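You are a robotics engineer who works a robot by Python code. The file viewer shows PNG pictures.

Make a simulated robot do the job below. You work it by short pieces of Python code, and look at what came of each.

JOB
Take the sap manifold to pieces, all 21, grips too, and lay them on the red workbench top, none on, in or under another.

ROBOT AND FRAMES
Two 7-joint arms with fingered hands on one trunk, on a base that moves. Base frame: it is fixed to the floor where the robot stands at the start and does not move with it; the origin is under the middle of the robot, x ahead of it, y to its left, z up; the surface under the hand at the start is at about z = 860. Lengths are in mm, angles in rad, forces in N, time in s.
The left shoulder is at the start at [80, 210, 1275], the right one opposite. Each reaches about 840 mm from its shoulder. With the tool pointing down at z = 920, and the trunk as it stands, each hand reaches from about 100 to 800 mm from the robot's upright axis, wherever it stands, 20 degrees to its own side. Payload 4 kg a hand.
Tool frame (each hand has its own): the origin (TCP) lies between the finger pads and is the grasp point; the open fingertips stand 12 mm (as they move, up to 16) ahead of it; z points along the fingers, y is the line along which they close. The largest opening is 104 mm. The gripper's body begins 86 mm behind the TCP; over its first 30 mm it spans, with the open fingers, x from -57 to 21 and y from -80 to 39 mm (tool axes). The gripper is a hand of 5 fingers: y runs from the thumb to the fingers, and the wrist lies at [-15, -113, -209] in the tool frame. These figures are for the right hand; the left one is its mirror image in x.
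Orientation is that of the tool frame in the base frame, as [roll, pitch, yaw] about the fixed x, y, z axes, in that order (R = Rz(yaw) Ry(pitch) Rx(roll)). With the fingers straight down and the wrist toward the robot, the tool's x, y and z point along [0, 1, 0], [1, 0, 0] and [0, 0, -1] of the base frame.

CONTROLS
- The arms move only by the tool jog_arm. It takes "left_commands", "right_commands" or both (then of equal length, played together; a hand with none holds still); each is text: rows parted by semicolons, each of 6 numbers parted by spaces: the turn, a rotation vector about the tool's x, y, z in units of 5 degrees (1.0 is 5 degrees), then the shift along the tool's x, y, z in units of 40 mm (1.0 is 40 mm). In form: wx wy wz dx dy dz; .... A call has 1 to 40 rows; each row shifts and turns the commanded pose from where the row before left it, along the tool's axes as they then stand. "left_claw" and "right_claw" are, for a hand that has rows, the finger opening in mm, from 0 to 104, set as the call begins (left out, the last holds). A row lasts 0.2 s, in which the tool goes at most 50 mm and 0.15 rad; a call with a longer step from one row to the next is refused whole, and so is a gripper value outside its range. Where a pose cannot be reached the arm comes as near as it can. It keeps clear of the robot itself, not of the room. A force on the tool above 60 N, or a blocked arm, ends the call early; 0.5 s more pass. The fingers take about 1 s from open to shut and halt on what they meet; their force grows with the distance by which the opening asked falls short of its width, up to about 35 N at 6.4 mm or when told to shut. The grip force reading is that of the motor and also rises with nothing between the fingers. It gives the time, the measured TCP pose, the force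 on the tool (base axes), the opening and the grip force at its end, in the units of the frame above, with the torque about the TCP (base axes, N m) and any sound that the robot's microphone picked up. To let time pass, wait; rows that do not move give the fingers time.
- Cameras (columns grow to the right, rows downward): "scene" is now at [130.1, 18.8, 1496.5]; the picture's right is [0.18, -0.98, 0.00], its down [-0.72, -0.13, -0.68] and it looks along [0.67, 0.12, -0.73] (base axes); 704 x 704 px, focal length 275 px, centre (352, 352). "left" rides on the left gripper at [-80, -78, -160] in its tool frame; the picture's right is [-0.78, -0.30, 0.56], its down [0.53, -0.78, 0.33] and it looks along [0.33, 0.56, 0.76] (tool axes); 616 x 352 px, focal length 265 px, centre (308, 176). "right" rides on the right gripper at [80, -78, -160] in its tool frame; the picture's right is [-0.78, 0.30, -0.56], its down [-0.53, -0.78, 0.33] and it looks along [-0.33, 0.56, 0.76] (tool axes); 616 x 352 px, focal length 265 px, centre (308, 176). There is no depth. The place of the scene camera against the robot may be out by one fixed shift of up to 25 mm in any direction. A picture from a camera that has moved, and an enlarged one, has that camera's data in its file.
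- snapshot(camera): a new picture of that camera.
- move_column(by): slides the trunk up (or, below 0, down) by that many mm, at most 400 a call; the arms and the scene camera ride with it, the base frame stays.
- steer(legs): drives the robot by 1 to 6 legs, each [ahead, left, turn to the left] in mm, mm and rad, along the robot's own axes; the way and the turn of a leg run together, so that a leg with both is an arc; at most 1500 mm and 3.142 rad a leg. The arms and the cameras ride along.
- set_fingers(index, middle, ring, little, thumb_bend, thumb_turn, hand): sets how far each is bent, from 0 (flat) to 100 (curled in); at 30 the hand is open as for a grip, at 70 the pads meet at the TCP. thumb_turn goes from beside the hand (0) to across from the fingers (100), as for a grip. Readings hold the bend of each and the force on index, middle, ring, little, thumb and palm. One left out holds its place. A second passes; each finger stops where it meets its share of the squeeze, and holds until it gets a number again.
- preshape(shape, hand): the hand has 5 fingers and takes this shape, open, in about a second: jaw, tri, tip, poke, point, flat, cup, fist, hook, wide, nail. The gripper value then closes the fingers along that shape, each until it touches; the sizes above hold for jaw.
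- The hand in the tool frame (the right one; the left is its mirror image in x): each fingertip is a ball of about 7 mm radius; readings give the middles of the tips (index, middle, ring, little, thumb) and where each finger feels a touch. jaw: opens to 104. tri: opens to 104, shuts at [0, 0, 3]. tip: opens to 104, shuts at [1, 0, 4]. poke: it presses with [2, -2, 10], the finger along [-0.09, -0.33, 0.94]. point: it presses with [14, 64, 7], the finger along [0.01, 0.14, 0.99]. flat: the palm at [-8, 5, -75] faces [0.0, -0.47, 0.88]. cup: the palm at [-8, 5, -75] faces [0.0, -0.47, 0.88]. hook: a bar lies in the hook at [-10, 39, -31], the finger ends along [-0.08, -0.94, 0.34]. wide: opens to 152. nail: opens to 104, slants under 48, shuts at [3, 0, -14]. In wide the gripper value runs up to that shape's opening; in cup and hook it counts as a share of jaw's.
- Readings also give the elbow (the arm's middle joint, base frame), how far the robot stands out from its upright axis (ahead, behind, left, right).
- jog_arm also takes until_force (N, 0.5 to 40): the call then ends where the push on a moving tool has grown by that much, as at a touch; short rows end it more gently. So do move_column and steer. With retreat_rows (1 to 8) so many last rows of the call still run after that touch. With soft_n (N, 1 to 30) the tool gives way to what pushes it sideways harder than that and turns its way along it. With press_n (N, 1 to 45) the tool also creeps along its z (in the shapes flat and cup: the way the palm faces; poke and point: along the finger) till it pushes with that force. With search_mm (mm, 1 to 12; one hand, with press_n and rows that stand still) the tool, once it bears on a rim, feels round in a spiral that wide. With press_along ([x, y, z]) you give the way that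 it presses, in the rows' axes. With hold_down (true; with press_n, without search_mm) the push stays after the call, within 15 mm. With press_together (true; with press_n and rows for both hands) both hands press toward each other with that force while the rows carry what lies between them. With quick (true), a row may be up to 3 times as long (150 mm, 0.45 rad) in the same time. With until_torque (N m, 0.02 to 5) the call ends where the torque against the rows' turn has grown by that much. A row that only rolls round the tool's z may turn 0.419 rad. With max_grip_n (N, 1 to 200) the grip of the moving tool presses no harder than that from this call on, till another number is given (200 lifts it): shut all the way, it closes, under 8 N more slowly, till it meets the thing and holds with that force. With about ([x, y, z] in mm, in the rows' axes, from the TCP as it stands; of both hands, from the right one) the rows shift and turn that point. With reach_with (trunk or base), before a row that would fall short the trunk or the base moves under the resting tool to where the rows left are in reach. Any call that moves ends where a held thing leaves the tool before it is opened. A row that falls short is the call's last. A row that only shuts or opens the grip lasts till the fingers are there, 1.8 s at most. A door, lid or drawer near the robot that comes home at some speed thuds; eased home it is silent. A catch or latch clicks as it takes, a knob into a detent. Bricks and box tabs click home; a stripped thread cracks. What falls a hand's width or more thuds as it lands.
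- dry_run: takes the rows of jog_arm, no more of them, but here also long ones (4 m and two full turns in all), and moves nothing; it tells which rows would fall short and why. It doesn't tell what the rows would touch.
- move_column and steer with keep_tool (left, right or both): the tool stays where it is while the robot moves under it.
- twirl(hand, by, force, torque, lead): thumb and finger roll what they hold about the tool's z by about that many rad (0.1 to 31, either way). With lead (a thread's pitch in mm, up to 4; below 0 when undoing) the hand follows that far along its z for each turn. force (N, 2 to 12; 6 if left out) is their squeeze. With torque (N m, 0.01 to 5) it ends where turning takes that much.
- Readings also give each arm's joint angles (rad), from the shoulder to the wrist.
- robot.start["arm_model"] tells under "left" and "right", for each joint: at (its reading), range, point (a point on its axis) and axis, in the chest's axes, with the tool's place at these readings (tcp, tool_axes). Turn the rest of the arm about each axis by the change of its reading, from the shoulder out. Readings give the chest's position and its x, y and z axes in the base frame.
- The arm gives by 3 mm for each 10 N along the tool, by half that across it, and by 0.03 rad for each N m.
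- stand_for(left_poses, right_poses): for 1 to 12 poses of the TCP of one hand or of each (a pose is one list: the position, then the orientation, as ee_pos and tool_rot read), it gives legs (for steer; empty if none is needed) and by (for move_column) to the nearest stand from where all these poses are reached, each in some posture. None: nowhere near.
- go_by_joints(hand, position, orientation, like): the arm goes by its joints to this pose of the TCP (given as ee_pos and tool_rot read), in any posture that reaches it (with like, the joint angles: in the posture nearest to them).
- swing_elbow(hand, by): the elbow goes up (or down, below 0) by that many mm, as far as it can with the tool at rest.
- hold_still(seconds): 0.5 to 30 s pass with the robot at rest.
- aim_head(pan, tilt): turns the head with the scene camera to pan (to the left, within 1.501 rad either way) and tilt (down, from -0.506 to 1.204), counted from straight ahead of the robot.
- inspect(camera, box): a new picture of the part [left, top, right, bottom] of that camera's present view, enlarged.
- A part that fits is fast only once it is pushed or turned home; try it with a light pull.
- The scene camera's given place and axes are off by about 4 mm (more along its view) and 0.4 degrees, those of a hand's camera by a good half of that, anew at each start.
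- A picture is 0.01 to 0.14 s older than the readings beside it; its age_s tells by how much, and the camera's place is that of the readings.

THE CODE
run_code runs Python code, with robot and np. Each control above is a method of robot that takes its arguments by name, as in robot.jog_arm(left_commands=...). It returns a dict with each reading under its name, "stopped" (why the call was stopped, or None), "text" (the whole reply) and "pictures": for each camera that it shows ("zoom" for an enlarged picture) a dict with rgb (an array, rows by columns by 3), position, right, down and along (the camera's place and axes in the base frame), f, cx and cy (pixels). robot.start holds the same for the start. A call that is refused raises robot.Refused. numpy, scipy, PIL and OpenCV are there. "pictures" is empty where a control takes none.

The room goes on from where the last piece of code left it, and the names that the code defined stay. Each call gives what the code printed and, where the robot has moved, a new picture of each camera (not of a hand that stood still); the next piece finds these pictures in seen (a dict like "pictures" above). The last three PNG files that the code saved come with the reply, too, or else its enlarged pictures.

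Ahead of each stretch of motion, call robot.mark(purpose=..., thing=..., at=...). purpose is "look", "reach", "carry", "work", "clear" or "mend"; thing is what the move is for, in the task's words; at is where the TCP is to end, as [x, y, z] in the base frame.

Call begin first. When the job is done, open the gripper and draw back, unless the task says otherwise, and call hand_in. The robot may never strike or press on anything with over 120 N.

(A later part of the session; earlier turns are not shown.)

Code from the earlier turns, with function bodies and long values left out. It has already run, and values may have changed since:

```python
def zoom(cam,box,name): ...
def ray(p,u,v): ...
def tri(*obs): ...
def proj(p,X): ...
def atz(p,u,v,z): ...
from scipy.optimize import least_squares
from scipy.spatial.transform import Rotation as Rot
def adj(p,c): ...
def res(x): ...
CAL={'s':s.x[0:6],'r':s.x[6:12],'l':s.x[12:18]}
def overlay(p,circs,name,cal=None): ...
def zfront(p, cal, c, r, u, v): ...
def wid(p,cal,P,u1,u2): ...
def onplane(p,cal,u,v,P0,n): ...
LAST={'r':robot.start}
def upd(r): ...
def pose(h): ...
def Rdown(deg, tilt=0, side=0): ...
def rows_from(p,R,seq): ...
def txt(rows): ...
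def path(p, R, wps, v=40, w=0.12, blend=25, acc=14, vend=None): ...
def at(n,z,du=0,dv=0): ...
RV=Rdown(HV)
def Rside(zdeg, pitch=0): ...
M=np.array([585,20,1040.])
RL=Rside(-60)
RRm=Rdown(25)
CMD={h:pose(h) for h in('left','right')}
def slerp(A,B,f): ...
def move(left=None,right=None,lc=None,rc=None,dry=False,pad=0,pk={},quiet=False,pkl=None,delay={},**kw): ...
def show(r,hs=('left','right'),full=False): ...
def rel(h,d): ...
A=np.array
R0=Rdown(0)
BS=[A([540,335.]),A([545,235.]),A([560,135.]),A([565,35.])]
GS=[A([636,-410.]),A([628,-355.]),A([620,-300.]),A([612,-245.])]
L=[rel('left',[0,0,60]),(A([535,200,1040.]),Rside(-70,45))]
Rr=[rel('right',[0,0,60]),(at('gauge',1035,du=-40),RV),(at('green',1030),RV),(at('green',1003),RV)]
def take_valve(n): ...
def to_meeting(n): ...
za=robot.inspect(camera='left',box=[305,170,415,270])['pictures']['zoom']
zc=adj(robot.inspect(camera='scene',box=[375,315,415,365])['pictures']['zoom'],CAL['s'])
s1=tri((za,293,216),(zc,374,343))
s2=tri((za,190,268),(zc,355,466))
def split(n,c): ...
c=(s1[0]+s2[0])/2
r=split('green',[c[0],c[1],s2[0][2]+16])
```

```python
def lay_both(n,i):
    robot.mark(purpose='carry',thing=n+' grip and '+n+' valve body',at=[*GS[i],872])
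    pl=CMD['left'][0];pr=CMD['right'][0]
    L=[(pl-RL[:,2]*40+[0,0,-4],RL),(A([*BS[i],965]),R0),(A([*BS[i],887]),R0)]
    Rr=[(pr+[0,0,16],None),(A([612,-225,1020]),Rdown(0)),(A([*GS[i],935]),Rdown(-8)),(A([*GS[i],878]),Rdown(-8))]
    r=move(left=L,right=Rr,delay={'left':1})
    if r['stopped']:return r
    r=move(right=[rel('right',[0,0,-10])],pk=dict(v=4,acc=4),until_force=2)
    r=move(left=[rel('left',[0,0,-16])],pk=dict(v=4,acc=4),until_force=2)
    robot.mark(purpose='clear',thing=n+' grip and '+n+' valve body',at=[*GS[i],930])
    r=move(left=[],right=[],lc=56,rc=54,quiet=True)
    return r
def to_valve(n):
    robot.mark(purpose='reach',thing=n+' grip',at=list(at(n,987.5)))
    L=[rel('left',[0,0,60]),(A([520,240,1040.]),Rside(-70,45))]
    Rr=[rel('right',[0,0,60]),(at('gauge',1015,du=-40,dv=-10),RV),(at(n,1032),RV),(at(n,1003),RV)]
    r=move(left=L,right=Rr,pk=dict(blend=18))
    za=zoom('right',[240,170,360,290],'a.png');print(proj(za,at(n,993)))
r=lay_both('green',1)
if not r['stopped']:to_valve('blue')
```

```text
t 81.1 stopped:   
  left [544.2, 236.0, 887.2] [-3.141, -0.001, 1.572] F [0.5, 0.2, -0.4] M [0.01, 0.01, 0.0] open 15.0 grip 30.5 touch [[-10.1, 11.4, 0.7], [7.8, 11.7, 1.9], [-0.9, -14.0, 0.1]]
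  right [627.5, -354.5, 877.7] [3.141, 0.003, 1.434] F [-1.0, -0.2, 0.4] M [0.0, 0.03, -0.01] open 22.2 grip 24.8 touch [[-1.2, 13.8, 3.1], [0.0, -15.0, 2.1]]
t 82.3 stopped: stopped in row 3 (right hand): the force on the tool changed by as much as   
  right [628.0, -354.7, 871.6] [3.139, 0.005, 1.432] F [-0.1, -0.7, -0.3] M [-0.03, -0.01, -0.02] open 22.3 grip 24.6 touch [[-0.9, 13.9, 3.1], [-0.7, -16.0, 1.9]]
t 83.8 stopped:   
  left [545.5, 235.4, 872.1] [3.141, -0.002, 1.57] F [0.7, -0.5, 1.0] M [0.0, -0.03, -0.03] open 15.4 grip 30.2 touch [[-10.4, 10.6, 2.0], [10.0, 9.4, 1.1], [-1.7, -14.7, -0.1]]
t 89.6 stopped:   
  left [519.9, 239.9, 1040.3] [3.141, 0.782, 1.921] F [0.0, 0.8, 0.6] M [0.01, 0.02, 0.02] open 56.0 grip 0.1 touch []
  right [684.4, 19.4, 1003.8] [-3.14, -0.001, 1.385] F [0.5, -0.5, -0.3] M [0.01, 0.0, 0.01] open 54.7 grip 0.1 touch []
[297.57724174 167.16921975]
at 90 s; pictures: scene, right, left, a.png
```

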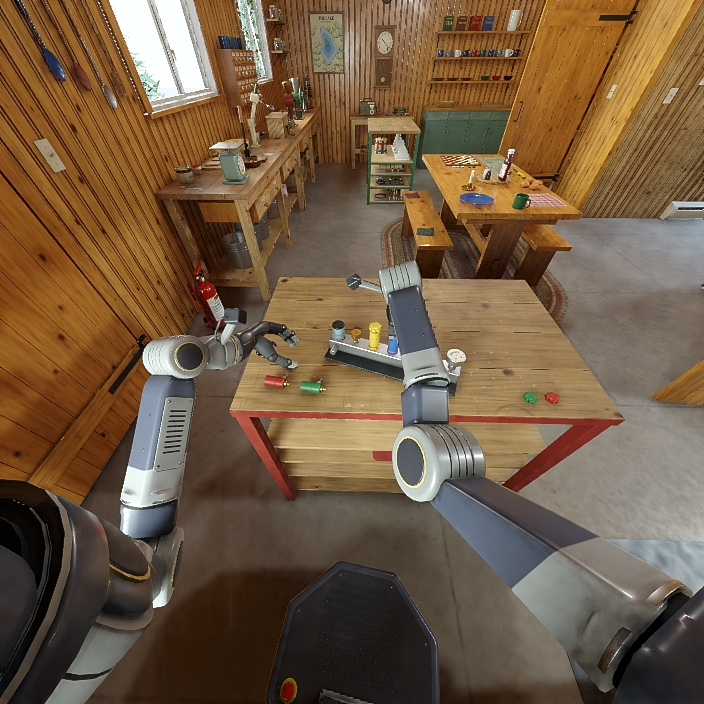

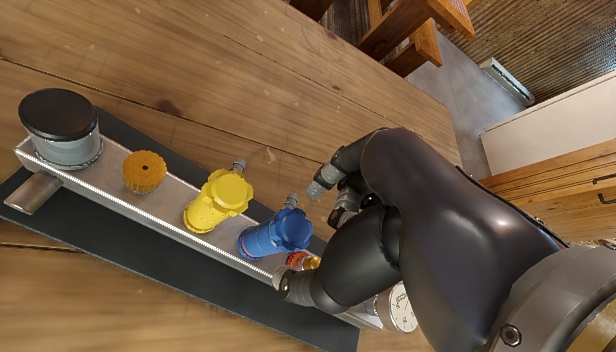

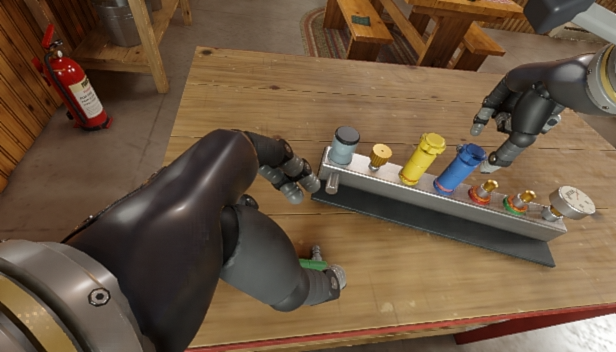

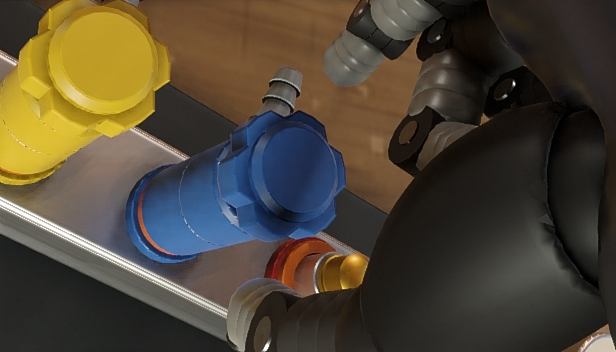

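```python
r=take_valve('blue')
if not r['stopped'] and r['right_opening']>20: to_meeting('blue')
```

```text
t 92.5 stopped:   
  right [683.9, 18.9, 987.0] [-3.14, -0.001, 1.385] F [-1.4, 1.8, -0.8] M [-0.02, -0.04, -0.01] open 31.1 grip 12.6 touch [[-1.0, 20.6, 4.2], [-0.3, -14.3, 3.3]]
t 94.0 stopped:  heard: pop
  right [684.4, 18.0, 1000.4] [-3.14, -0.001, 1.385] F [0.4, -0.2, -0.3] M [-0.02, -0.01, 0.01] open 28.1 grip 11.5 touch [[-1.0, 20.5, 4.7], [-1.9, -13.7, 3.4]]
t 98.2 stopped:   
  left [564.7, 55.9, 1040.4] [-1.886, 1.568, -2.932] F [-0.1, -0.4, -0.4] M [0.0, -0.01, -0.03] open 56.4 grip 0.0 touch []
  right [585.6, 19.1, 1091.8] [3.141, 0.001, 2.003] F [-0.5, -0.2, -0.6] M [-0.01, 0.01, 0.01] open 28.2 grip 11.1 touch [[-1.6, 19.2, 3.6], [-0.9, -13.6, 3.2]]
at 98 s; pictures: scene, right, left, a.png, c.png
```

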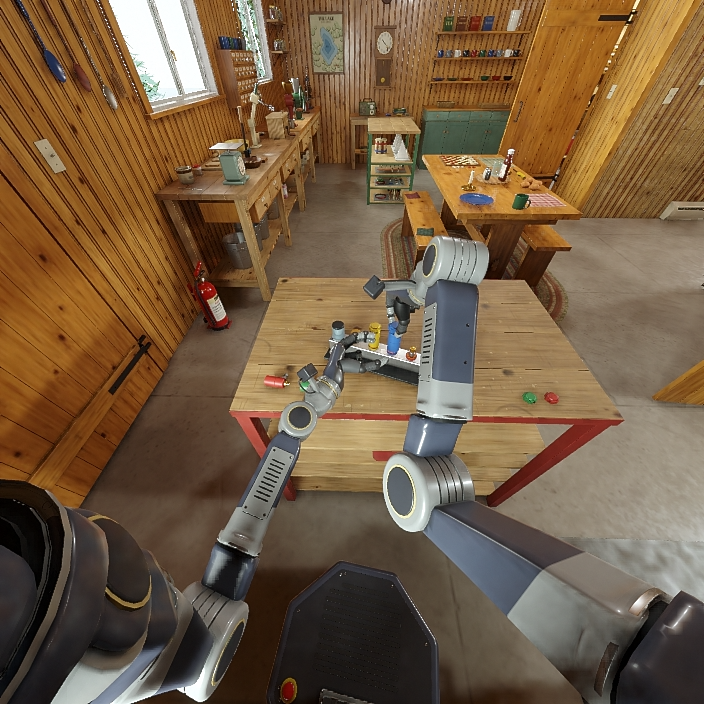

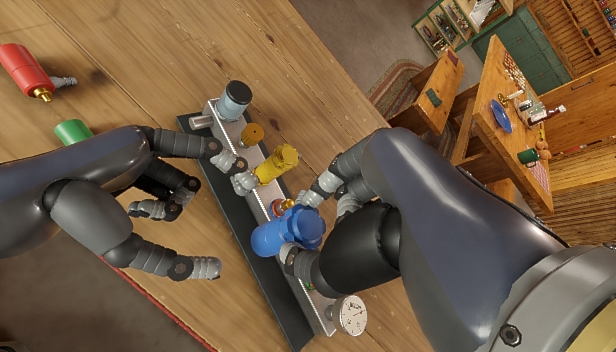

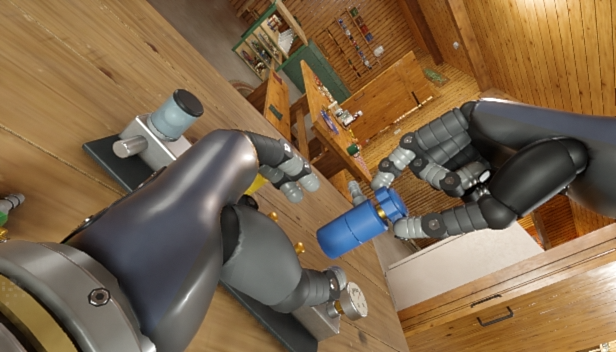

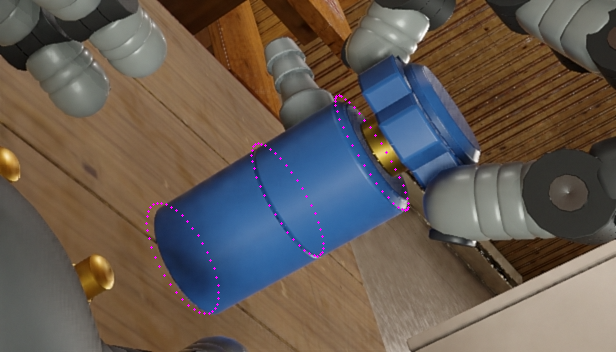

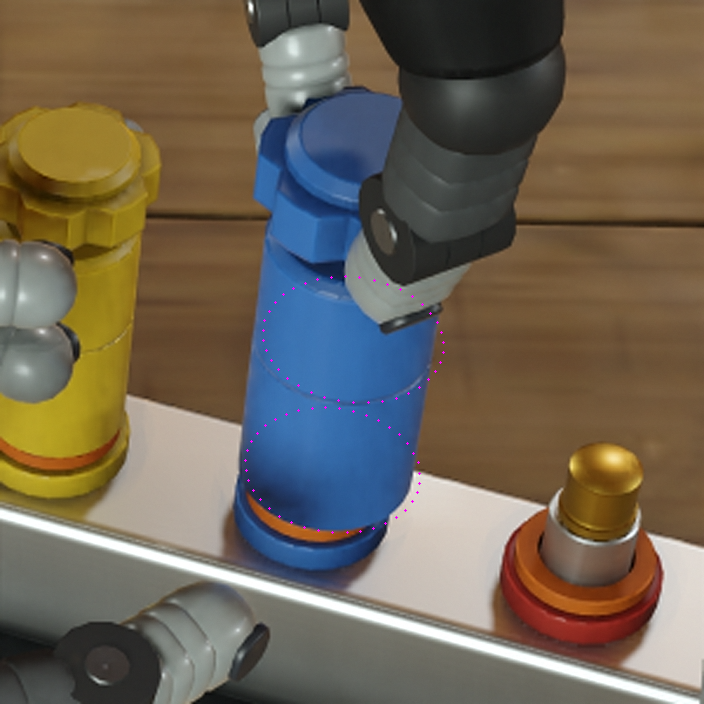

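```python
r=split('blue',[585.5,21.3,1041.5])
```

```text
t 101.8 stopped:   
  left [586.5, 21.9, 1041.3] [-1.059, 1.568, -2.107] F [1.9, 1.2, 0.1] M [-0.03, 0.02, 0.03] open 20.3 grip 29.7 touch [[-10.4, 13.0, 4.8], [6.9, 13.1, 5.3], [-0.7, -13.8, 3.5]]
t 104.1 stopped:  heard: pop
  right [586.5, 20.0, 1108.6] [3.141, 0.001, 2.003] F [0.0, 0.0, -1.1] M [-0.05, -0.03, -0.01] open 27.9 grip 11.2 touch [[-2.2, 17.8, 3.8], [-1.0, -13.7, 2.9]]
t 104.1 stopped:  heard: pop
  left [585.7, 21.9, 1042.2] [-0.268, 1.57, -1.316] F [-0.7, 0.3, -0.9] M [0.02, 0.0, 0.01] open 18.4 grip 29.5 touch [[-9.0, 12.3, 4.8], [7.9, 12.4, 5.5], [1.2, -14.6, 3.6]]
at 104 s; pictures: scene, right, left, a.png
```

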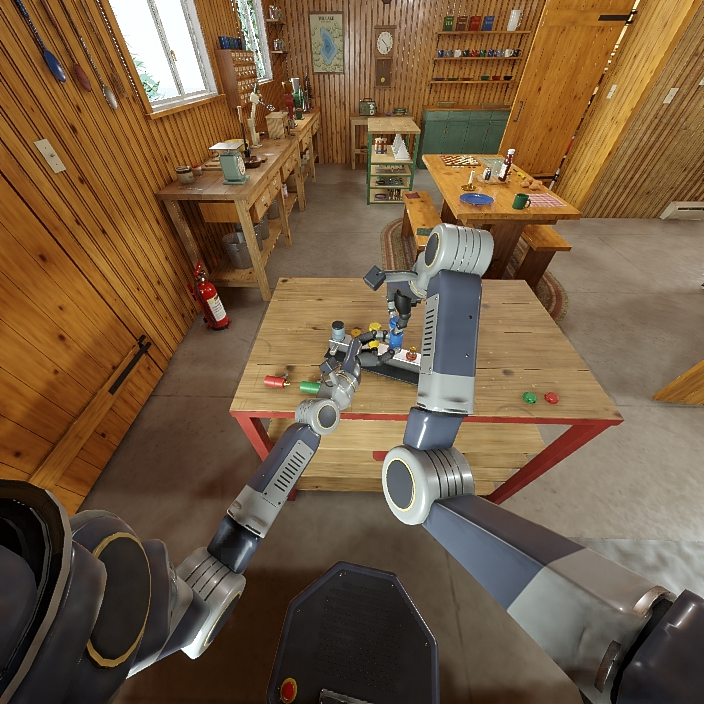

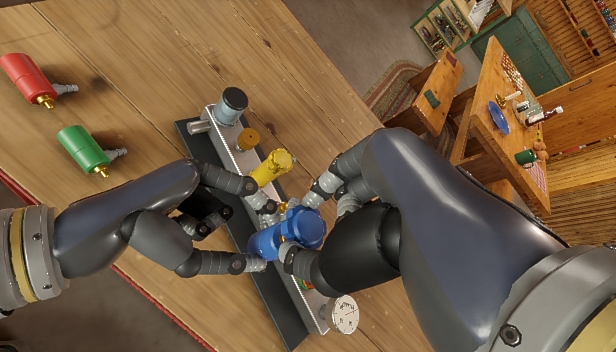

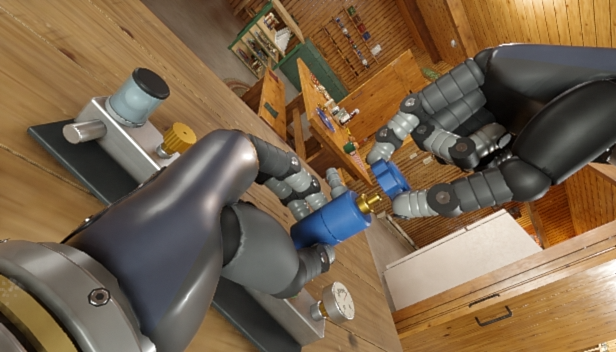

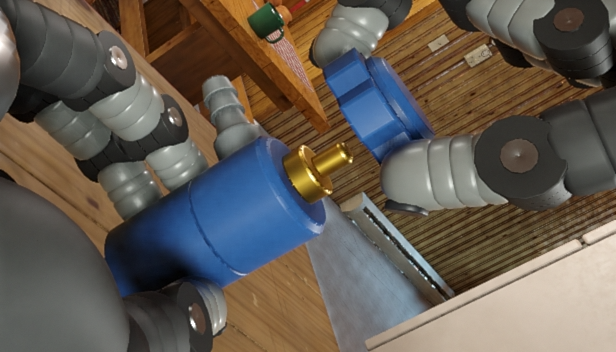

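```python
def to_valve(n):
    robot.mark(purpose='reach',thing=n+' grip',at=list(at(n,987.5)))
    L=[rel('left',[0,0,60]),(A([505,265,1030.]),Rside(-70,45))]
    Rr=[rel('right',[0,0,60]),(at('gauge',1010,du=-40,dv=-10),RV),(at(n,1032),RV),(at(n,1003),RV)]
    d=move(left=L,right=Rr,pk=dict(blend=18),dry=True)
    if 'every row is in reach' not in d['text']:return
    r=move(left=L,right=Rr,pk=dict(blend=18));show(r,['right'],True)
    za=zoom('right',[240,170,360,290],'a.png');print(proj(za,at(n,993)))
r=lay_both('blue',2)
if not r['stopped']:to_valve('yellow')
```

```text
t 108.5 stopped:   
  left [559.9, 134.2, 887.5] [-3.137, -0.002, 1.569] F [-0.4, 0.6, -0.3] M [0.03, -0.01, -0.04] open 18.3 grip 30.5 touch [[-9.7, 11.6, 4.8], [7.3, 11.5, 4.7], [-1.2, -15.0, 4.1]]
  right [619.7, -300.8, 877.4] [-3.141, -0.001, 1.431] F [0.3, 0.7, -0.2] M [-0.05, -0.01, -0.01] open 27.5 grip 11.2 touch [[-0.4, 17.0, 3.5], [-2.4, -14.9, 2.9]]
t 109.7 stopped: stopped in row 3 (right hand): the force on the tool changed by as much as   
  right [619.3, -300.3, 872.0] [-3.141, -0.001, 1.433] F [-1.0, 0.4, -0.7] M [-0.02, 0.0, -0.01] open 27.5 grip 13.3 touch [[0.7, 18.5, 4.0], [-2.2, -13.9, 2.8]]
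t 110.9 stopped: stopped in row 4 (left hand): the force on the tool changed by as much as w  
  left [561.1, 133.8, 880.3] [-3.137, -0.002, 1.571] F [-0.5, -1.1, -0.5] M [0.02, -0.02, -0.04] open 18.3 grip 30.2 touch [[-10.0, 12.4, 4.3], [6.8, 11.6, 5.2], [-1.8, -15.4, 4.0]]
15 every row is in reach
left fingertips at the last pose, as now bent (base frame): [[542.0, 268.0, 1035.0], [538.0, 279.0, 1023.0], [479.0, 316.0, 1054.0], [474.0, 328.0, 1050.0], [473.0, 250.0, 1029.0]]
right fingertips at the last pose, as now bent (base frame): [[728.0, 69.0, 1000.0], [689.0, 67.0, 1052.0], [684.0, 51.0, 1060.0], [680.0, 41.0, 1066.0], [660.0, 81.0, 1001.0]]
t 116.7 stopped:   
  left [505.4, 265.0, 1030.5] [-3.141, 0.787, 1.919] F [0.0, -0.5, 0.1] M [0.01, -0.02, 0.02] open 56.0 grip 0.0 touch []
  right [695.3, 73.8, 1005.2] [3.14, -0.001, 1.392] F [-0.3, 0.3, 0.9] M [0.02, -0.04, 0.02] open 53.7 grip 0.1 touch []
t 116.7 stopped:   
  right [695.3, 73.8, 1005.2] [3.14, -0.001, 1.392] F [-0.3, 0.3, 0.9] M [0.02, -0.04, 0.02] open 53.7 grip 0.1 touch []
   tips [[1.2, 34.2, 4.4], [-8.3, -3.9, -48.0], [-24.6, -6.8, -55.9], [-36.1, -7.1, -61.8], [-0.6, -35.1, 2.7]] ff [0.0, 0.0, 0.1, 0.0, 0.0, 0.0] q [-0.613, 1.271, 0.429, 0.426, -0.808, -1.136, 0.695] elbow [304.5, -39.5, 1168.7]
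[296.0967502 176.208245 ]
at 117 s; pictures: scene, right, left, a.png
```

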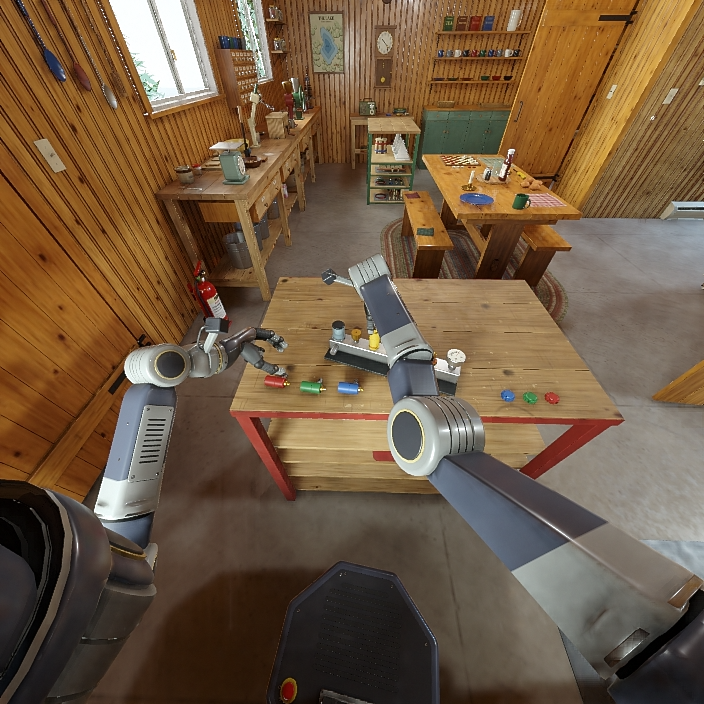

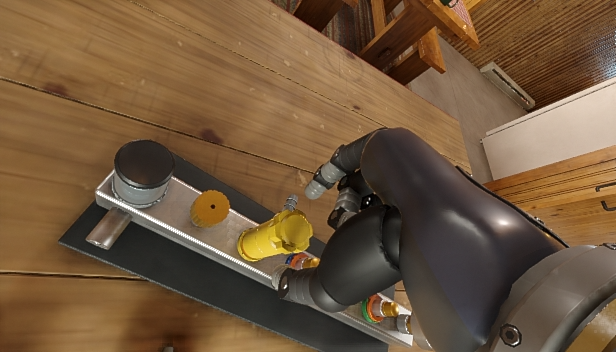

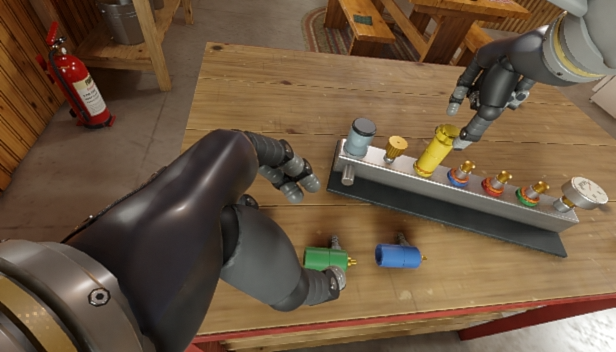

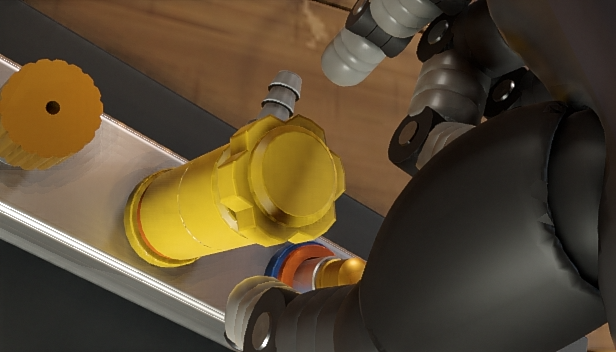

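```python
r=take_valve('yellow')
if not r['stopped'] and r['right_opening']>20: to_meeting('yellow')
```

```text
t 119.8 stopped:   
  right [696.0, 75.0, 988.2] [3.141, 0.001, 1.382] F [-1.2, 1.6, -0.1] M [0.0, 0.02, -0.01] open 29.6 grip 11.4 touch [[-1.3, 18.8, 4.5], [-1.1, -14.8, 3.1]]
t 121.2 stopped:  heard: pop
  right [694.9, 74.1, 999.2] [3.141, 0.001, 1.382] F [0.1, -0.1, 0.6] M [0.01, -0.03, -0.01] open 28.7 grip 12.1 touch [[-1.1, 20.0, 3.9], [-2.2, -12.7, 2.5]]
t 125.3 stopped:   
  left [565.0, 56.4, 1041.9] [-1.794, 1.566, -2.84] F [-0.3, 0.5, 0.4] M [0.04, 0.01, -0.01] open 57.1 grip 0.0 touch []
  right [585.1, 20.7, 1092.4] [3.14, 0.004, 2.003] F [0.1, 0.8, 0.6] M [0.02, 0.0, -0.02] open 25.6 grip 25.0 touch [[-2.7, 20.2, 4.9], [-1.9, -12.2, 2.8]]
at 125 s; pictures: scene, right, left, a.png, c.png
```

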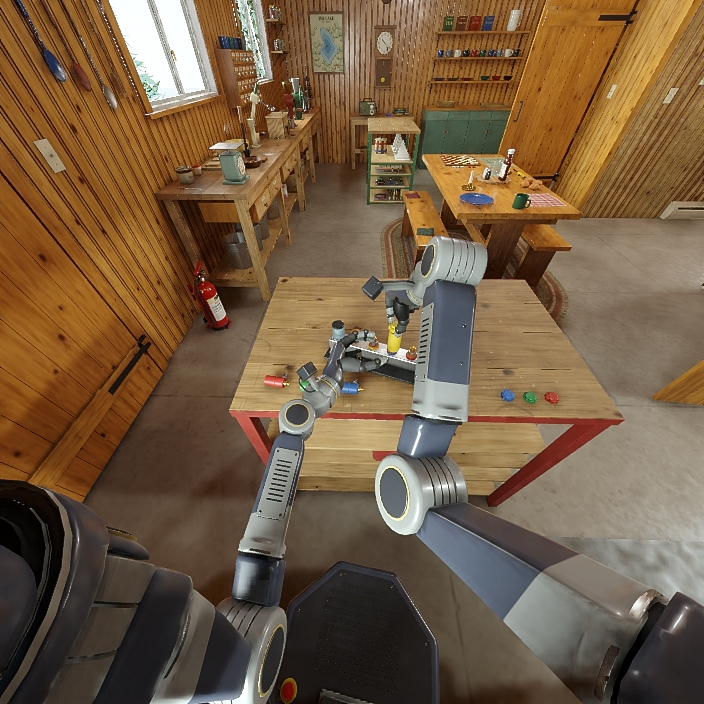

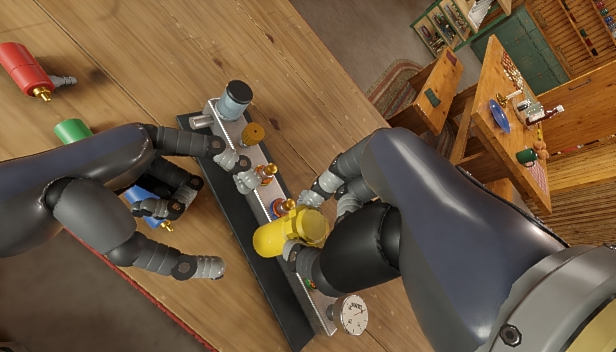

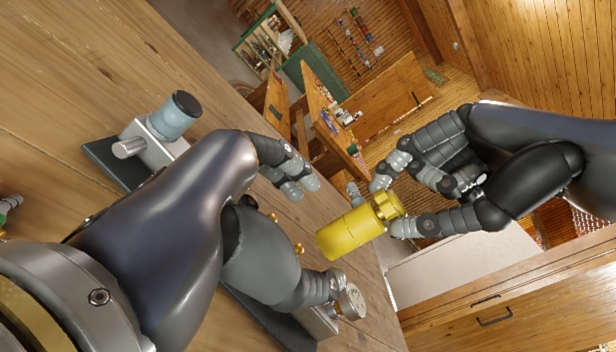

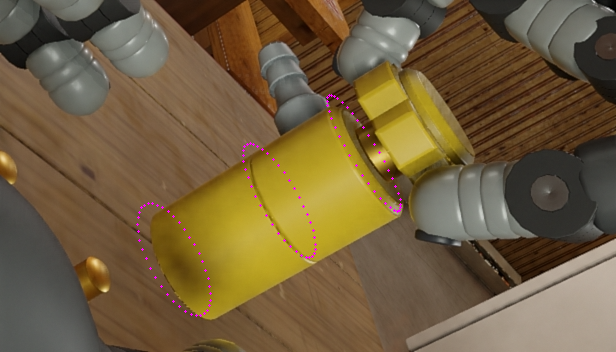

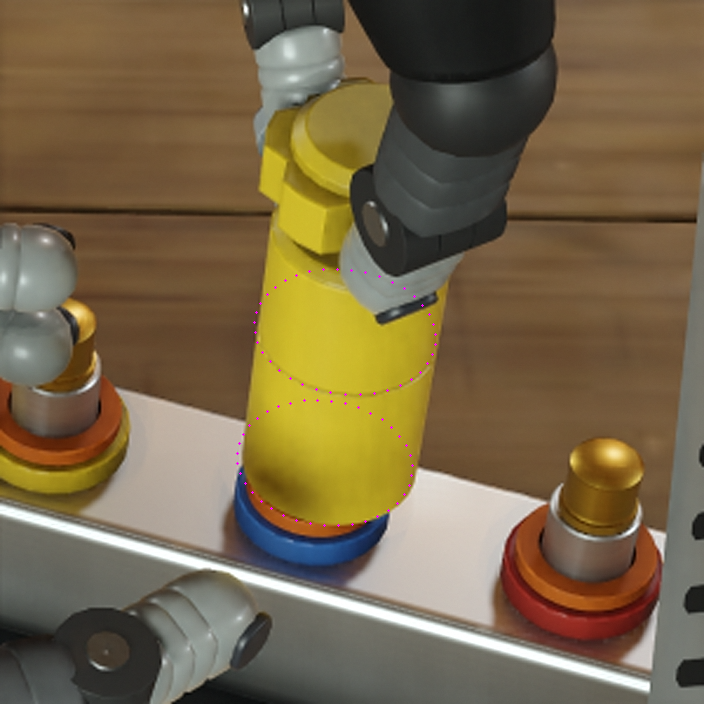

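```python
r=split('yellow',[585.0,21.3,1041.5])
ok=(not r['stopped']) and r.get('heard')=='pop' and r['right_opening']>20 and r['left_opening']>12
print(ok)
if ok:r=lay_both('yellow',3)
```

```text
t 128.4 stopped:   
  left [585.1, 21.3, 1041.8] [-1.794, 1.566, -2.84] F [1.1, 1.3, -0.3] M [-0.01, 0.05, 0.02] open 22.4 grip 30.2 touch [[-10.5, 14.1, 4.5], [8.4, 12.3, 4.8], [0.5, -13.7, 5.1]]
t 130.1 stopped:  heard: pop
  right [584.5, 20.6, 1107.8] [3.14, 0.004, 2.003] F [-0.2, -0.1, -0.6] M [0.05, -0.03, 0.0] open 27.5 grip 25.1 touch [[3.5, 18.2, 4.0], [-5.0, -10.9, 1.6]]
t 130.1 stopped:  heard: pop
  left [584.8, 20.8, 1041.9] [-1.794, 1.566, -2.84] F [0.1, 0.9, -0.9] M [-0.01, -0.01, -0.01] open 17.4 grip 30.3 touch [[-10.3, 13.0, 4.7], [13.6, 11.3, 4.4], [-0.1, -15.5, 5.0]]
True
t 132.4 stopped: stopped in row 8 (right hand): the held thing left the tool; the commanded  heard: thud
  left [563.9, 48.4, 1023.1] [2.926, 1.248, 1.789] F [-0.5, 0.2, -0.1] M [0.0, 0.0, -0.03] open 15.6 grip 30.0 touch [[-7.1, 12.3, 4.6], [4.6, 11.7, 5.7], [-0.6, -13.8, 5.1]]
  right [603.3, -161.5, 1047.3] [-3.137, -0.004, 1.683] F [-0.4, -0.4, -0.8] M [0.04, 0.03, -0.03] open 6.3 grip 0.0 touch []
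   left hand out of reach, approached as far as the arm can : row 7 (row 7: joint 1 at its end (1 is at the shoulder); short by 5.0 mm and 0.122 rad)
at 132 s; pictures: scene, right, left, a.png
```

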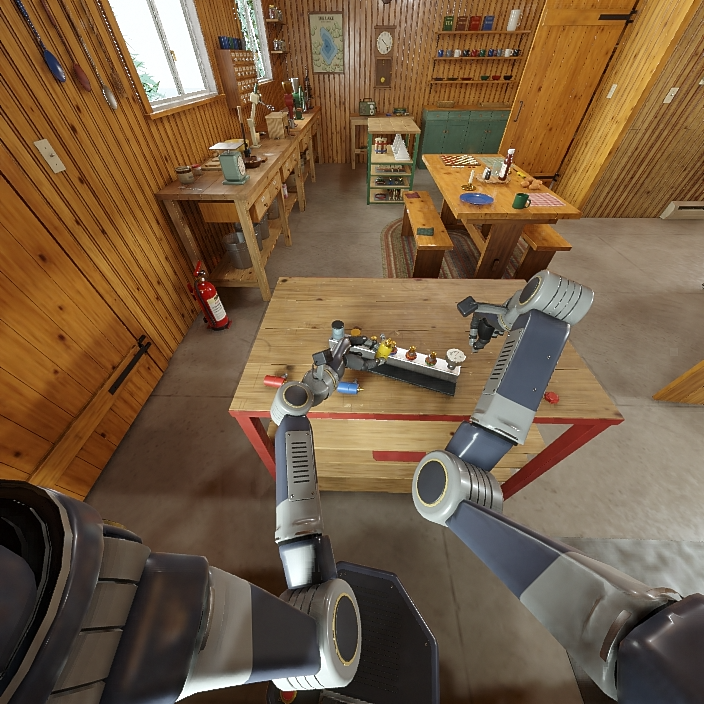

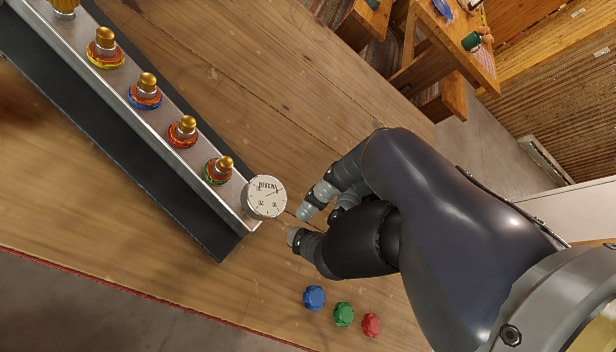

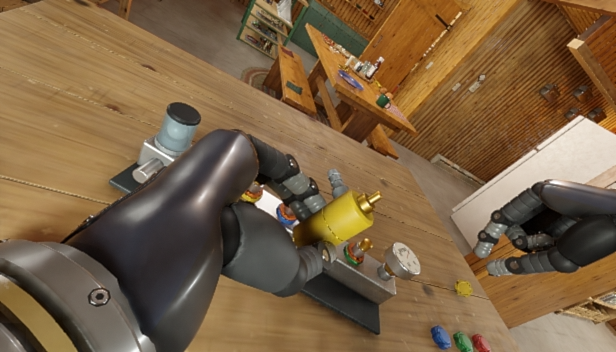

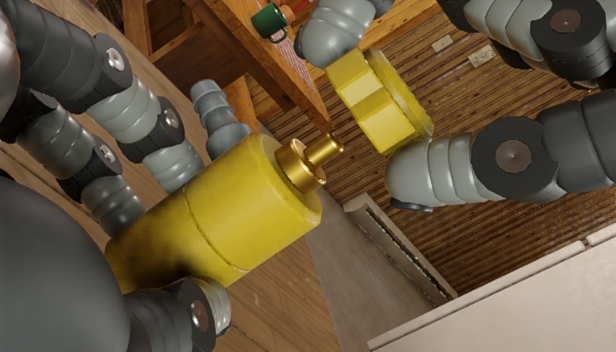

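```python
za=zoom('left',[425,255,505,335],'a.png')
PL=seen['left']
print(atz(PL,463,288,866), atz(PL,441,337,866))
show(LAST['r'],full=True)
zb=zoom('scene',[470,290,630,430],'b.png')
```

```text
[ 750.8 -450.9  866. ] [ 619.7 -304.9  866. ]
t 132.4 stopped: stopped in row 8 (right hand): the held thing left the tool; the commanded  heard: thud
  left [563.9, 48.4, 1023.1] [2.926, 1.248, 1.789] F [-0.5, 0.2, -0.1] M [0.0, 0.0, -0.03] open 15.6 grip 30.0 touch [[-7.1, 12.3, 4.6], [4.6, 11.7, 5.7], [-0.6, -13.8, 5.1]]
   tips [[-6.7, 15.6, 4.0], [6.2, 15.2, 3.7], [25.4, -4.1, -65.9], [37.6, -5.4, -69.9], [-0.8, -17.7, 2.5]] ff [12.3, 14.5, 0.1, 0.0, 25.1, 0.0] q [1.852, -0.48, -1.553, 1.731, 0.703, -0.895, 0.098] elbow [100.0, 70.7, 1008.6]
  right [603.3, -161.5, 1047.3] [-3.137, -0.004, 1.683] F [-0.4, -0.4, -0.8] M [0.04, 0.03, -0.03] open 6.3 grip 0.0 touch []
   tips [[0.7, 12.8, 3.2], [-9.2, -4.7, -47.5], [-25.3, -6.7, -56.6], [-35.9, -8.3, -61.9], [0.2, -6.4, 2.8]] ff [0.0, 0.1, 0.0, 0.1, 0.0, 0.1] q [-0.504, 0.904, 0.698, 1.501, -0.365, -1.576, -0.398] elbow [273.9, -87.5, 1079.7]
   left hand out of reach, approached as far as the arm can : row 7 (row 7: joint 1 at its end (1 is at the shoulder); short by 5.0 mm and 0.122 rad)
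at 133 s; pictures: a.png, b.png
```

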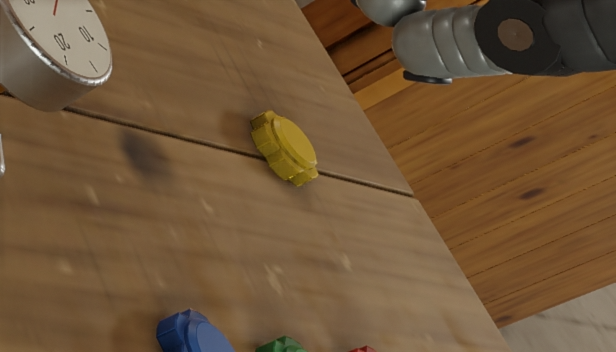

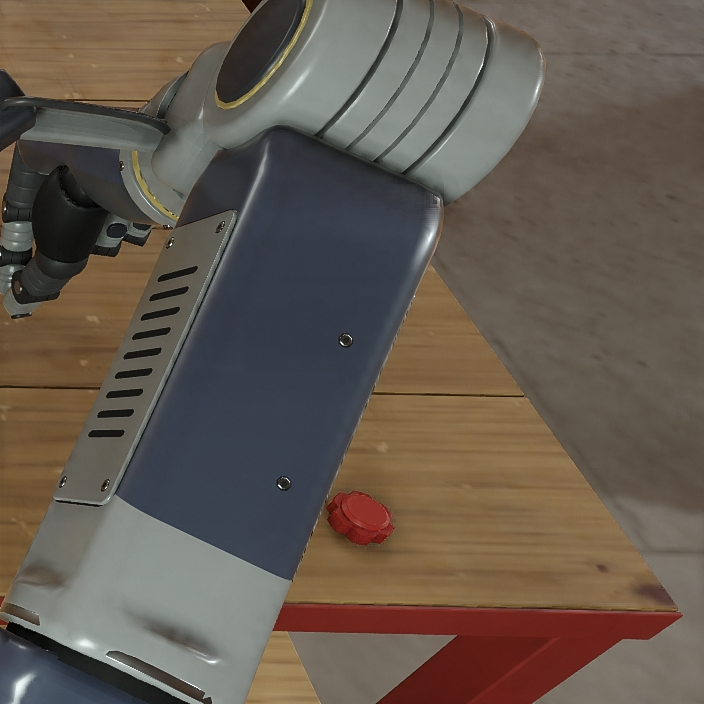

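```python
AM=robot.start['arm_model']
def fk(h,q,full=False):
    m=AM[h];T=np.eye(4);pts=[]
    for i in range(7):
        a=A(m['axis'][i]);a=a/np.linalg.norm(a);p=A(m['point'][i]);R=Rot.from_rotvec(a*(q[i]-m['at'][i])).as_matrix()
        pts.append(T[:3,:3]@p+T[:3,3])
        G=np.eye(4);G[:3,:3]=R;G[:3,3]=p-R@p;T=T@G
    C=A(LAST['r']['chest axes']).T;c=A(LAST['r']['chest position'])
    p=C@(T[:3,:3]@A(m['tcp'])+T[:3,3])+c;R=C@T[:3,:3]@A(m['tool_axes']).T
    return (p,R,[C@x+c for x in pts]) if full else (p,R)
def ik(h,p,R,q0,w=0.02):
    rg=A(AM[h]['range'])
    def f(q):
        pp,RR=fk(h,q);return np.r_[(pp-p),300*Rot.from_matrix(RR.T@R).as_rotvec(),w*(q-q0)*100]
    s=least_squares(f,np.clip(q0,rg[:,0]+1e-3,rg[:,1]-1e-3),bounds=(rg[:,0],rg[:,1]));return s.x,np.linalg.norm(s.fun[:6])
ql=A(LAST['r']['left_joint angles']);print(fk('left',ql)[0],pose('left')[0])
Rt=Rdown(-10)
for q0 in([0.3,0.6,-0.6,1.5,0.6,-1.2,0],[0.0,0.6,-0.2,1.4,0.2,-1.2,0],[0.6,0.5,-0.9,1.5,0.6,-1.2,0]):
    q,e=ik('left',A([565,35,960.]),Rt,A(q0));print(q.round(2),round(e,1),fk('left',q,True)[2][3].round(0))
    print([fk('left',ql+(q-ql)*f)[0].round(0).tolist() for f in(0.25,0.5,0.75)])
CMD['left']=pose('left');CMD['right']=pose('right')
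YG=A([750,-448.,0])
for tl in(0,10,20):
    move(right=[(YG+[0,0,930],Rdown(-20,tl)),(YG+[0,0,872],Rdown(-20,tl))],dry=True)
```

```text
[ 561.50441107   49.103443   1025.04438341] [ 563.9   48.4 1023.1]
[ 0.11  0.67 -0.69  1.49  0.16 -1.41  0.45] 0.0 [ 251.  240. 1031.]
[[466.0, 28.0, 880.0], [439.0, 79.0, 820.0], [495.0, 102.0, 853.0]]
[-0.16  0.58 -0.28  1.49 -0.01 -1.42  0.27] 0.0 [ 228.  191. 1015.]
[[460.0, 40.0, 865.0], [440.0, 105.0, 810.0], [506.0, 121.0, 855.0]]
[ 0.22  0.74 -0.89  1.49  0.25 -1.39  0.55] 0.0 [ 265.  267. 1046.]
[[468.0, 23.0, 886.0], [439.0, 69.0, 826.0], [491.0, 95.0, 854.0]]
13 right hand would fall short: row 10, 11, 12 (row 10: joint 4 at its end (1 is at the shoulder); short by 6.0 mm and 0.0 rad; the last pose is in reach with the trunk moved by -150.0 mm; with reach_with the robot looks for a place from which the rows are in reach)
right fingertips at the last pose, as now bent (base frame): [[759.0, -449.0, 868.0], [744.0, -454.0, 919.0], [735.0, -468.0, 927.0], [731.0, -478.0, 934.0], [746.0, -445.0, 869.0]]
13 right hand would fall short: row 13 (row 13: joint 4 at its end (1 is at the shoulder); short by 7.0 mm and 0.0 rad; the last pose is in reach with the trunk moved by -50.0 mm; with reach_with the robot looks for a place from which the rows are in reach)
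right fingertips at the last pose, as now bent (base frame): [[760.0, -449.0, 869.0], [736.0, -451.0, 917.0], [727.0, -465.0, 924.0], [721.0, -475.0, 931.0], [746.0, -445.0, 868.0]]
13 every row is in reach
right fingertips at the last pose, as now bent (base frame): [[760.0, -450.0, 871.0], [729.0, -449.0, 914.0], [718.0, -462.0, 921.0], [711.0, -471.0, 927.0], [747.0, -446.0, 867.0]]
at 133 s; pictures: scene, right
```

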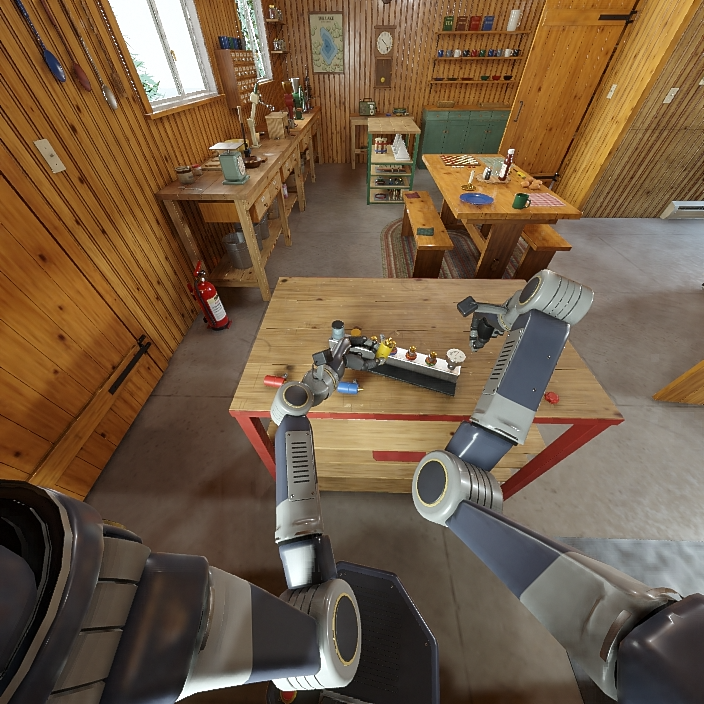

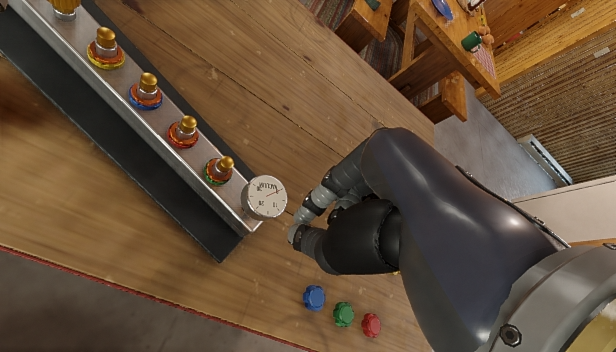

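```python
pl,Rl=pose('left')
def trial(p,R,q0):
    q,e=ik('left',A(p,float),R,A(q0,float))
    P=A([fk('left',ql+(q-ql)*f)[0] for f in np.linspace(0,1,11)])
    print(q.round(2),round(e,1),'elbow',fk('left',q,True)[2][3].round(0),'min z',P[:,2].min().round(0),'x',P[:,0].min().round(0),P[:,0].max().round(0),'y',P[:,1].min().round(0),P[:,1].max().round(0))
    return q
for q0 in([1.5,0.2,-1.5,1.7,1,-0.5,0],[1.2,0.4,-1.5,1.7,1,-0.5,0],[1.0,0.6,-1.5,1.7,1,-0.5,0],[0.8,0.2,-1.0,1.7,1,-0.5,0],[1.3,0.6,-1.6,1.7,0.3,-0.5,0.5]):
    trial(pl,Rl,q0)
    trial([565,45,1030],Rside(-70,45),q0)
    trial([565,35,1020],Rdown(0),q0)
```

```text
[ 0.96  0.21 -1.19  1.72  0.65 -0.47  0.88] 0.1 elbow [ 96. 265. 981.] min z 964.0 x 533.0 564.0 y 46.0 60.0
[ 0.65  0.6  -1.09  1.78  0.37 -1.07  1.27] 0.1 elbow [ 198.  321. 1024.] min z 915.0 x 491.0 565.0 y 41.0 79.0
[ 0.31  1.11 -1.24  1.52  0.52 -1.51  1.  ] 0.0 elbow [ 328.  309. 1138.] min z 841.0 x 432.0 565.0 y 18.0 103.0
[ 0.94  0.2  -1.16  1.72  0.66 -0.48  0.86] 0.1 elbow [ 96. 261. 981.] min z 963.0 x 532.0 564.0 y 46.0 60.0
[ 0.64  0.59 -1.08  1.78  0.37 -1.07  1.26] 0.1 elbow [ 198.  319. 1022.] min z 915.0 x 491.0 565.0 y 41.0 79.0
[ 0.32  1.13 -1.25  1.52  0.54 -1.5   1.02] 0.0 elbow [ 329.  311. 1143.] min z 842.0 x 432.0 565.0 y 18.0 102.0
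[ 0.92  0.19 -1.13  1.72  0.66 -0.48  0.84] 0.1 elbow [ 95. 259. 980.] min z 962.0 x 532.0 564.0 y 46.0 60.0
[ 0.64  0.59 -1.08  1.78  0.37 -1.07  1.26] 0.1 elbow [ 198.  319. 1022.] min z 915.0 x 491.0 565.0 y 41.0 79.0
[ 0.33  1.15 -1.29  1.52  0.57 -1.49  1.04] 0.0 elbow [ 332.  314. 1150.] min z 843.0 x 432.0 565.0 y 17.0 101.0
[ 0.71  0.14 -0.86  1.72  0.7  -0.53  0.74] 0.1 elbow [ 92. 239. 977.] min z 952.0 x 523.0 564.0 y 44.0 62.0
[ 0.47  0.47 -0.81  1.78  0.32 -1.12  1.1 ] 0.1 elbow [ 184.  278. 1003.] min z 907.0 x 485.0 565.0 y 40.0 82.0
[ 0.22  0.96 -1.01  1.52  0.34 -1.58  0.84] 0.0 elbow [ 309.  278. 1095.] min z 835.0 x 431.0 565.0 y 21.0 109.0
[ 1.06  0.29 -1.36  1.72  0.58 -0.42  1.04] 0.0 elbow [103. 290. 988.] min z 966.0 x 538.0 564.0 y 48.0 62.0
[ 0.71  0.68 -1.21  1.78  0.39 -1.03  1.36] 0.0 elbow [ 207.  343. 1039.] min z 918.0 x 493.0 565.0 y 41.0 79.0
[ 0.32  1.14 -1.27  1.52  0.56 -1.49  1.03] 0.0 elbow [ 331.  313. 1147.] min z 842.0 x 432.0 565.0 y 17.0 102.0
at 133 s; pictures: none, as the robot has not moved
```

```python
robot.mark(purpose='mend',thing='yellow valve body',at=list(pl))
r=upd(robot.swing_elbow(hand='left',by=-40));show(r,['left'],True)
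```

```text
t 133.6 stopped:   
  left [563.8, 48.4, 1023.0] [2.926, 1.248, 1.789] F [-0.3, -0.1, -0.1] M [0.01, 0.02, -0.01] open 15.6 grip 30.2 touch [[-6.4, 12.1, 4.9], [7.0, 11.9, 5.0], [-0.3, -13.4, 5.3]]
   tips [[-6.7, 15.6, 4.0], [7.8, 16.7, 4.3], [25.4, -4.1, -65.9], [37.6, -5.4, -69.9], [0.3, -18.3, 2.9]] ff [12.4, 12.9, 0.1, 0.1, 23.9, 0.0] q [1.85, -0.449, -1.58, 1.73, 0.712, -0.874, 0.127] elbow [99.3, 80.1, 1002.4]
   left hand out of reach, approached as far as the arm can : row 1
at 134 s; pictures: scene
```

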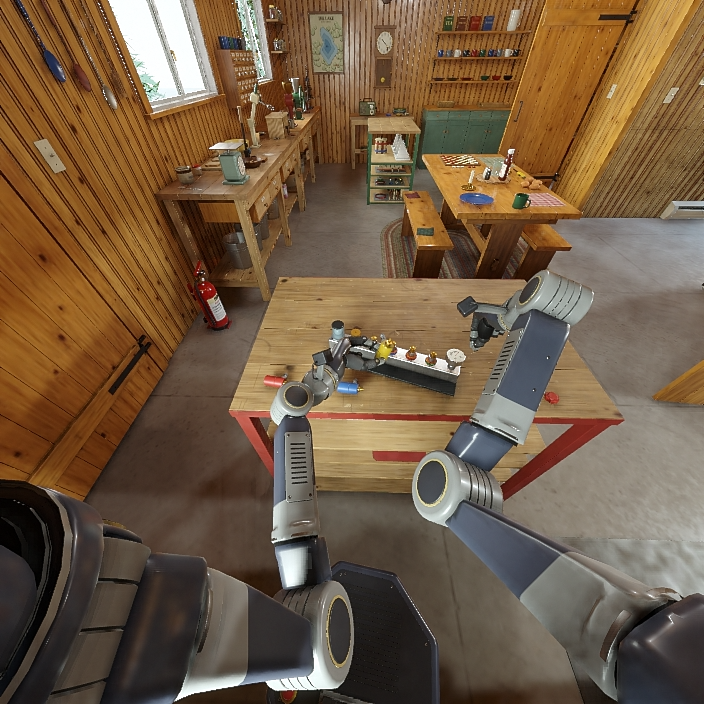

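```python
ql=A(LAST['r']['left_joint angles']);pl,Rl=pose('left')
tp=A([565,45,1075.]);tR=Rside(-65,25)
q=trial(tp,tR,[1.2,0.4,-1.4,1.7,0.7,-0.5,0.8])
P=A([fk('left',ql+(q-ql)*f)[0] for f in np.linspace(0,1,11)])
if P[:,2].min()>965:
    r=upd(robot.go_by_joints(hand='left',position=list(tp),orientation=list(Rot.from_matrix(tR).as_euler('xyz')),like=[float(x) for x in q]));show(r,['left'],True)
    CMD['left']=(tp,tR)
```

```text
[ 0.8   0.46 -1.14  1.86  0.37 -0.79  1.39] 0.0 elbow [ 155.  312. 1004.] min z 957.0 x 517.0 565.0 y 45.0 75.0
at 134 s; pictures: none, as the robot has not moved
```

```python
best=[]
for tp in([565,45,1060],[575,45,1090],[590,50,1080]):
  for tR in(Rl,Rside(-60,10),Rside(-60,0)):
    for q0 in([1.6,0.3,-1.6,1.7,0.7,-0.5,0.8],[1.2,0.3,-1.4,1.7,0.7,-0.5,0.8]):
        q,e=ik('left',A(tp,float),tR,A(q0))
        P=A([fk('left',ql+(q-ql)*f)[0] for f in np.linspace(0,1,11)])
        best.append((P[:,2].min(),tp,tR,q));print(tp,q.round(2),round(e,1),P[:,2].min().round(0),fk('left',q,True)[2][3].round(0))
```

```text
[565, 45, 1060] [ 0.96  0.36 -1.28  1.79  0.46 -0.52  1.23] 0.1 971.0 [122. 303. 994.]
[565, 45, 1060] [ 0.92  0.31 -1.2   1.79  0.49 -0.54  1.14] 0.0 970.0 [118. 289. 989.]
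[565, 45, 1060] [ 0.98  0.21 -1.26  1.78  0.35 -0.42  1.33] 0.1 977.0 [ 96. 267. 982.]
[565, 45, 1060] [ 0.91  0.18 -1.17  1.78  0.39 -0.43  1.25] 0.1 976.0 [ 93. 256. 980.]
[565, 45, 1060] [ 1.12  0.17 -1.41  1.7   0.74 -0.18  1.01] 0.1 998.0 [ 83. 261. 980.]
[565, 45, 1060] [ 1.1   0.15 -1.36  1.7   0.81 -0.19  0.92] 0.0 999.0 [ 81. 254. 979.]
[575, 45, 1090] [ 0.86  0.46 -1.2   1.81  0.43 -0.59  1.36] 0.1 965.0 [ 149.  318. 1005.]
[575, 45, 1090] [ 0.81  0.41 -1.12  1.81  0.45 -0.61  1.28] 0.0 964.0 [145. 304. 999.]
[575, 45, 1090] [ 0.84  0.31 -1.16  1.81  0.27 -0.5   1.5 ] 0.1 968.0 [124. 285. 989.]
[575, 45, 1090] [ 0.78  0.28 -1.07  1.81  0.31 -0.51  1.42] 0.1 967.0 [120. 273. 985.]
[575, 45, 1090] [ 0.89  0.22 -1.18  1.74  0.49 -0.26  1.3 ] 0.1 981.0 [103. 267. 982.]
[575, 45, 1090] [ 0.84  0.2  -1.11  1.74  0.55 -0.27  1.22] 0.1 981.0 [101. 259. 981.]
[590, 50, 1080] [ 0.84  0.49 -1.19  1.74  0.47 -0.54  1.33] 0.0 955.0 [ 157.  322. 1009.]
[590, 50, 1080] [ 0.79  0.45 -1.11  1.74  0.5  -0.56  1.25] 0.0 955.0 [ 153.  308. 1002.]
[590, 50, 1080] [ 0.8   0.35 -1.12  1.74  0.31 -0.45  1.48] 0.1 958.0 [132. 289. 992.]
[590, 50, 1080] [ 0.75  0.31 -1.04  1.74  0.36 -0.46  1.4 ] 0.1 957.0 [129. 278. 988.]
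[590, 50, 1080] [ 0.83  0.27 -1.13  1.66  0.57 -0.21  1.26] 0.1 970.0 [115. 275. 985.]
[590, 50, 1080] [ 0.8   0.25 -1.08  1.66  0.63 -0.23  1.18] 0.1 970.0 [113. 268. 984.]
at 134 s; pictures: none, as the robot has not moved
```

```python
tp=A([560,48,1045.]);tR=Rside(-60,5)
q=trial(tp,tR,[1.5,0.3,-1.6,1.7,0.7,-0.3,0.9])
P=A([fk('left',ql+(q-ql)*f)[0] for f in np.linspace(0,1,11)])
if P[:,2].min()>975:
    r=upd(robot.go_by_joints(hand='left',position=list(tp),orientation=list(Rot.from_matrix(tR).as_euler('xyz')),like=[float(x) for x in q]));show(r,['left'],True)
    CMD['left']=pose('left')
    move(left=[(A([*BS[3],965]),R0),(A([*BS[3],887]),R0)],dry=True)
```

```text
[ 1.22  0.15 -1.47  1.72  0.64 -0.27  1.03] 0.0 elbow [ 76. 255. 979.] min z 997.0 x 552.0 561.0 y 48.0 56.0
t 136.7 stopped:   
  left [560.4, 48.1, 1044.6] [-3.125, 1.478, 2.11] F [0.6, -0.5, -0.4] M [0.0, 0.01, -0.01] open 15.7 grip 29.8 touch [[-7.6, 11.4, 5.2], [7.1, 11.8, 5.6], [-0.1, -14.0, 5.0]]
   tips [[-6.7, 15.6, 4.0], [8.1, 14.8, 3.8], [25.4, -4.1, -65.9], [37.6, -5.4, -69.9], [0.3, -18.3, 2.9]] ff [12.2, 13.1, 0.1, 0.0, 23.5, 0.0] q [1.21, 0.113, -1.438, 1.735, 0.67, -0.293, 0.969] elbow [72.7, 248.1, 976.7]
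18 every row is in reach
left fingertips at the last pose, as now bent (base frame): [[581.0, 27.0, 884.0], [580.0, 42.0, 884.0], [561.0, 60.0, 953.0], [560.0, 72.0, 957.0], [547.0, 34.0, 884.0]]
at 137 s; pictures: scene, left
```

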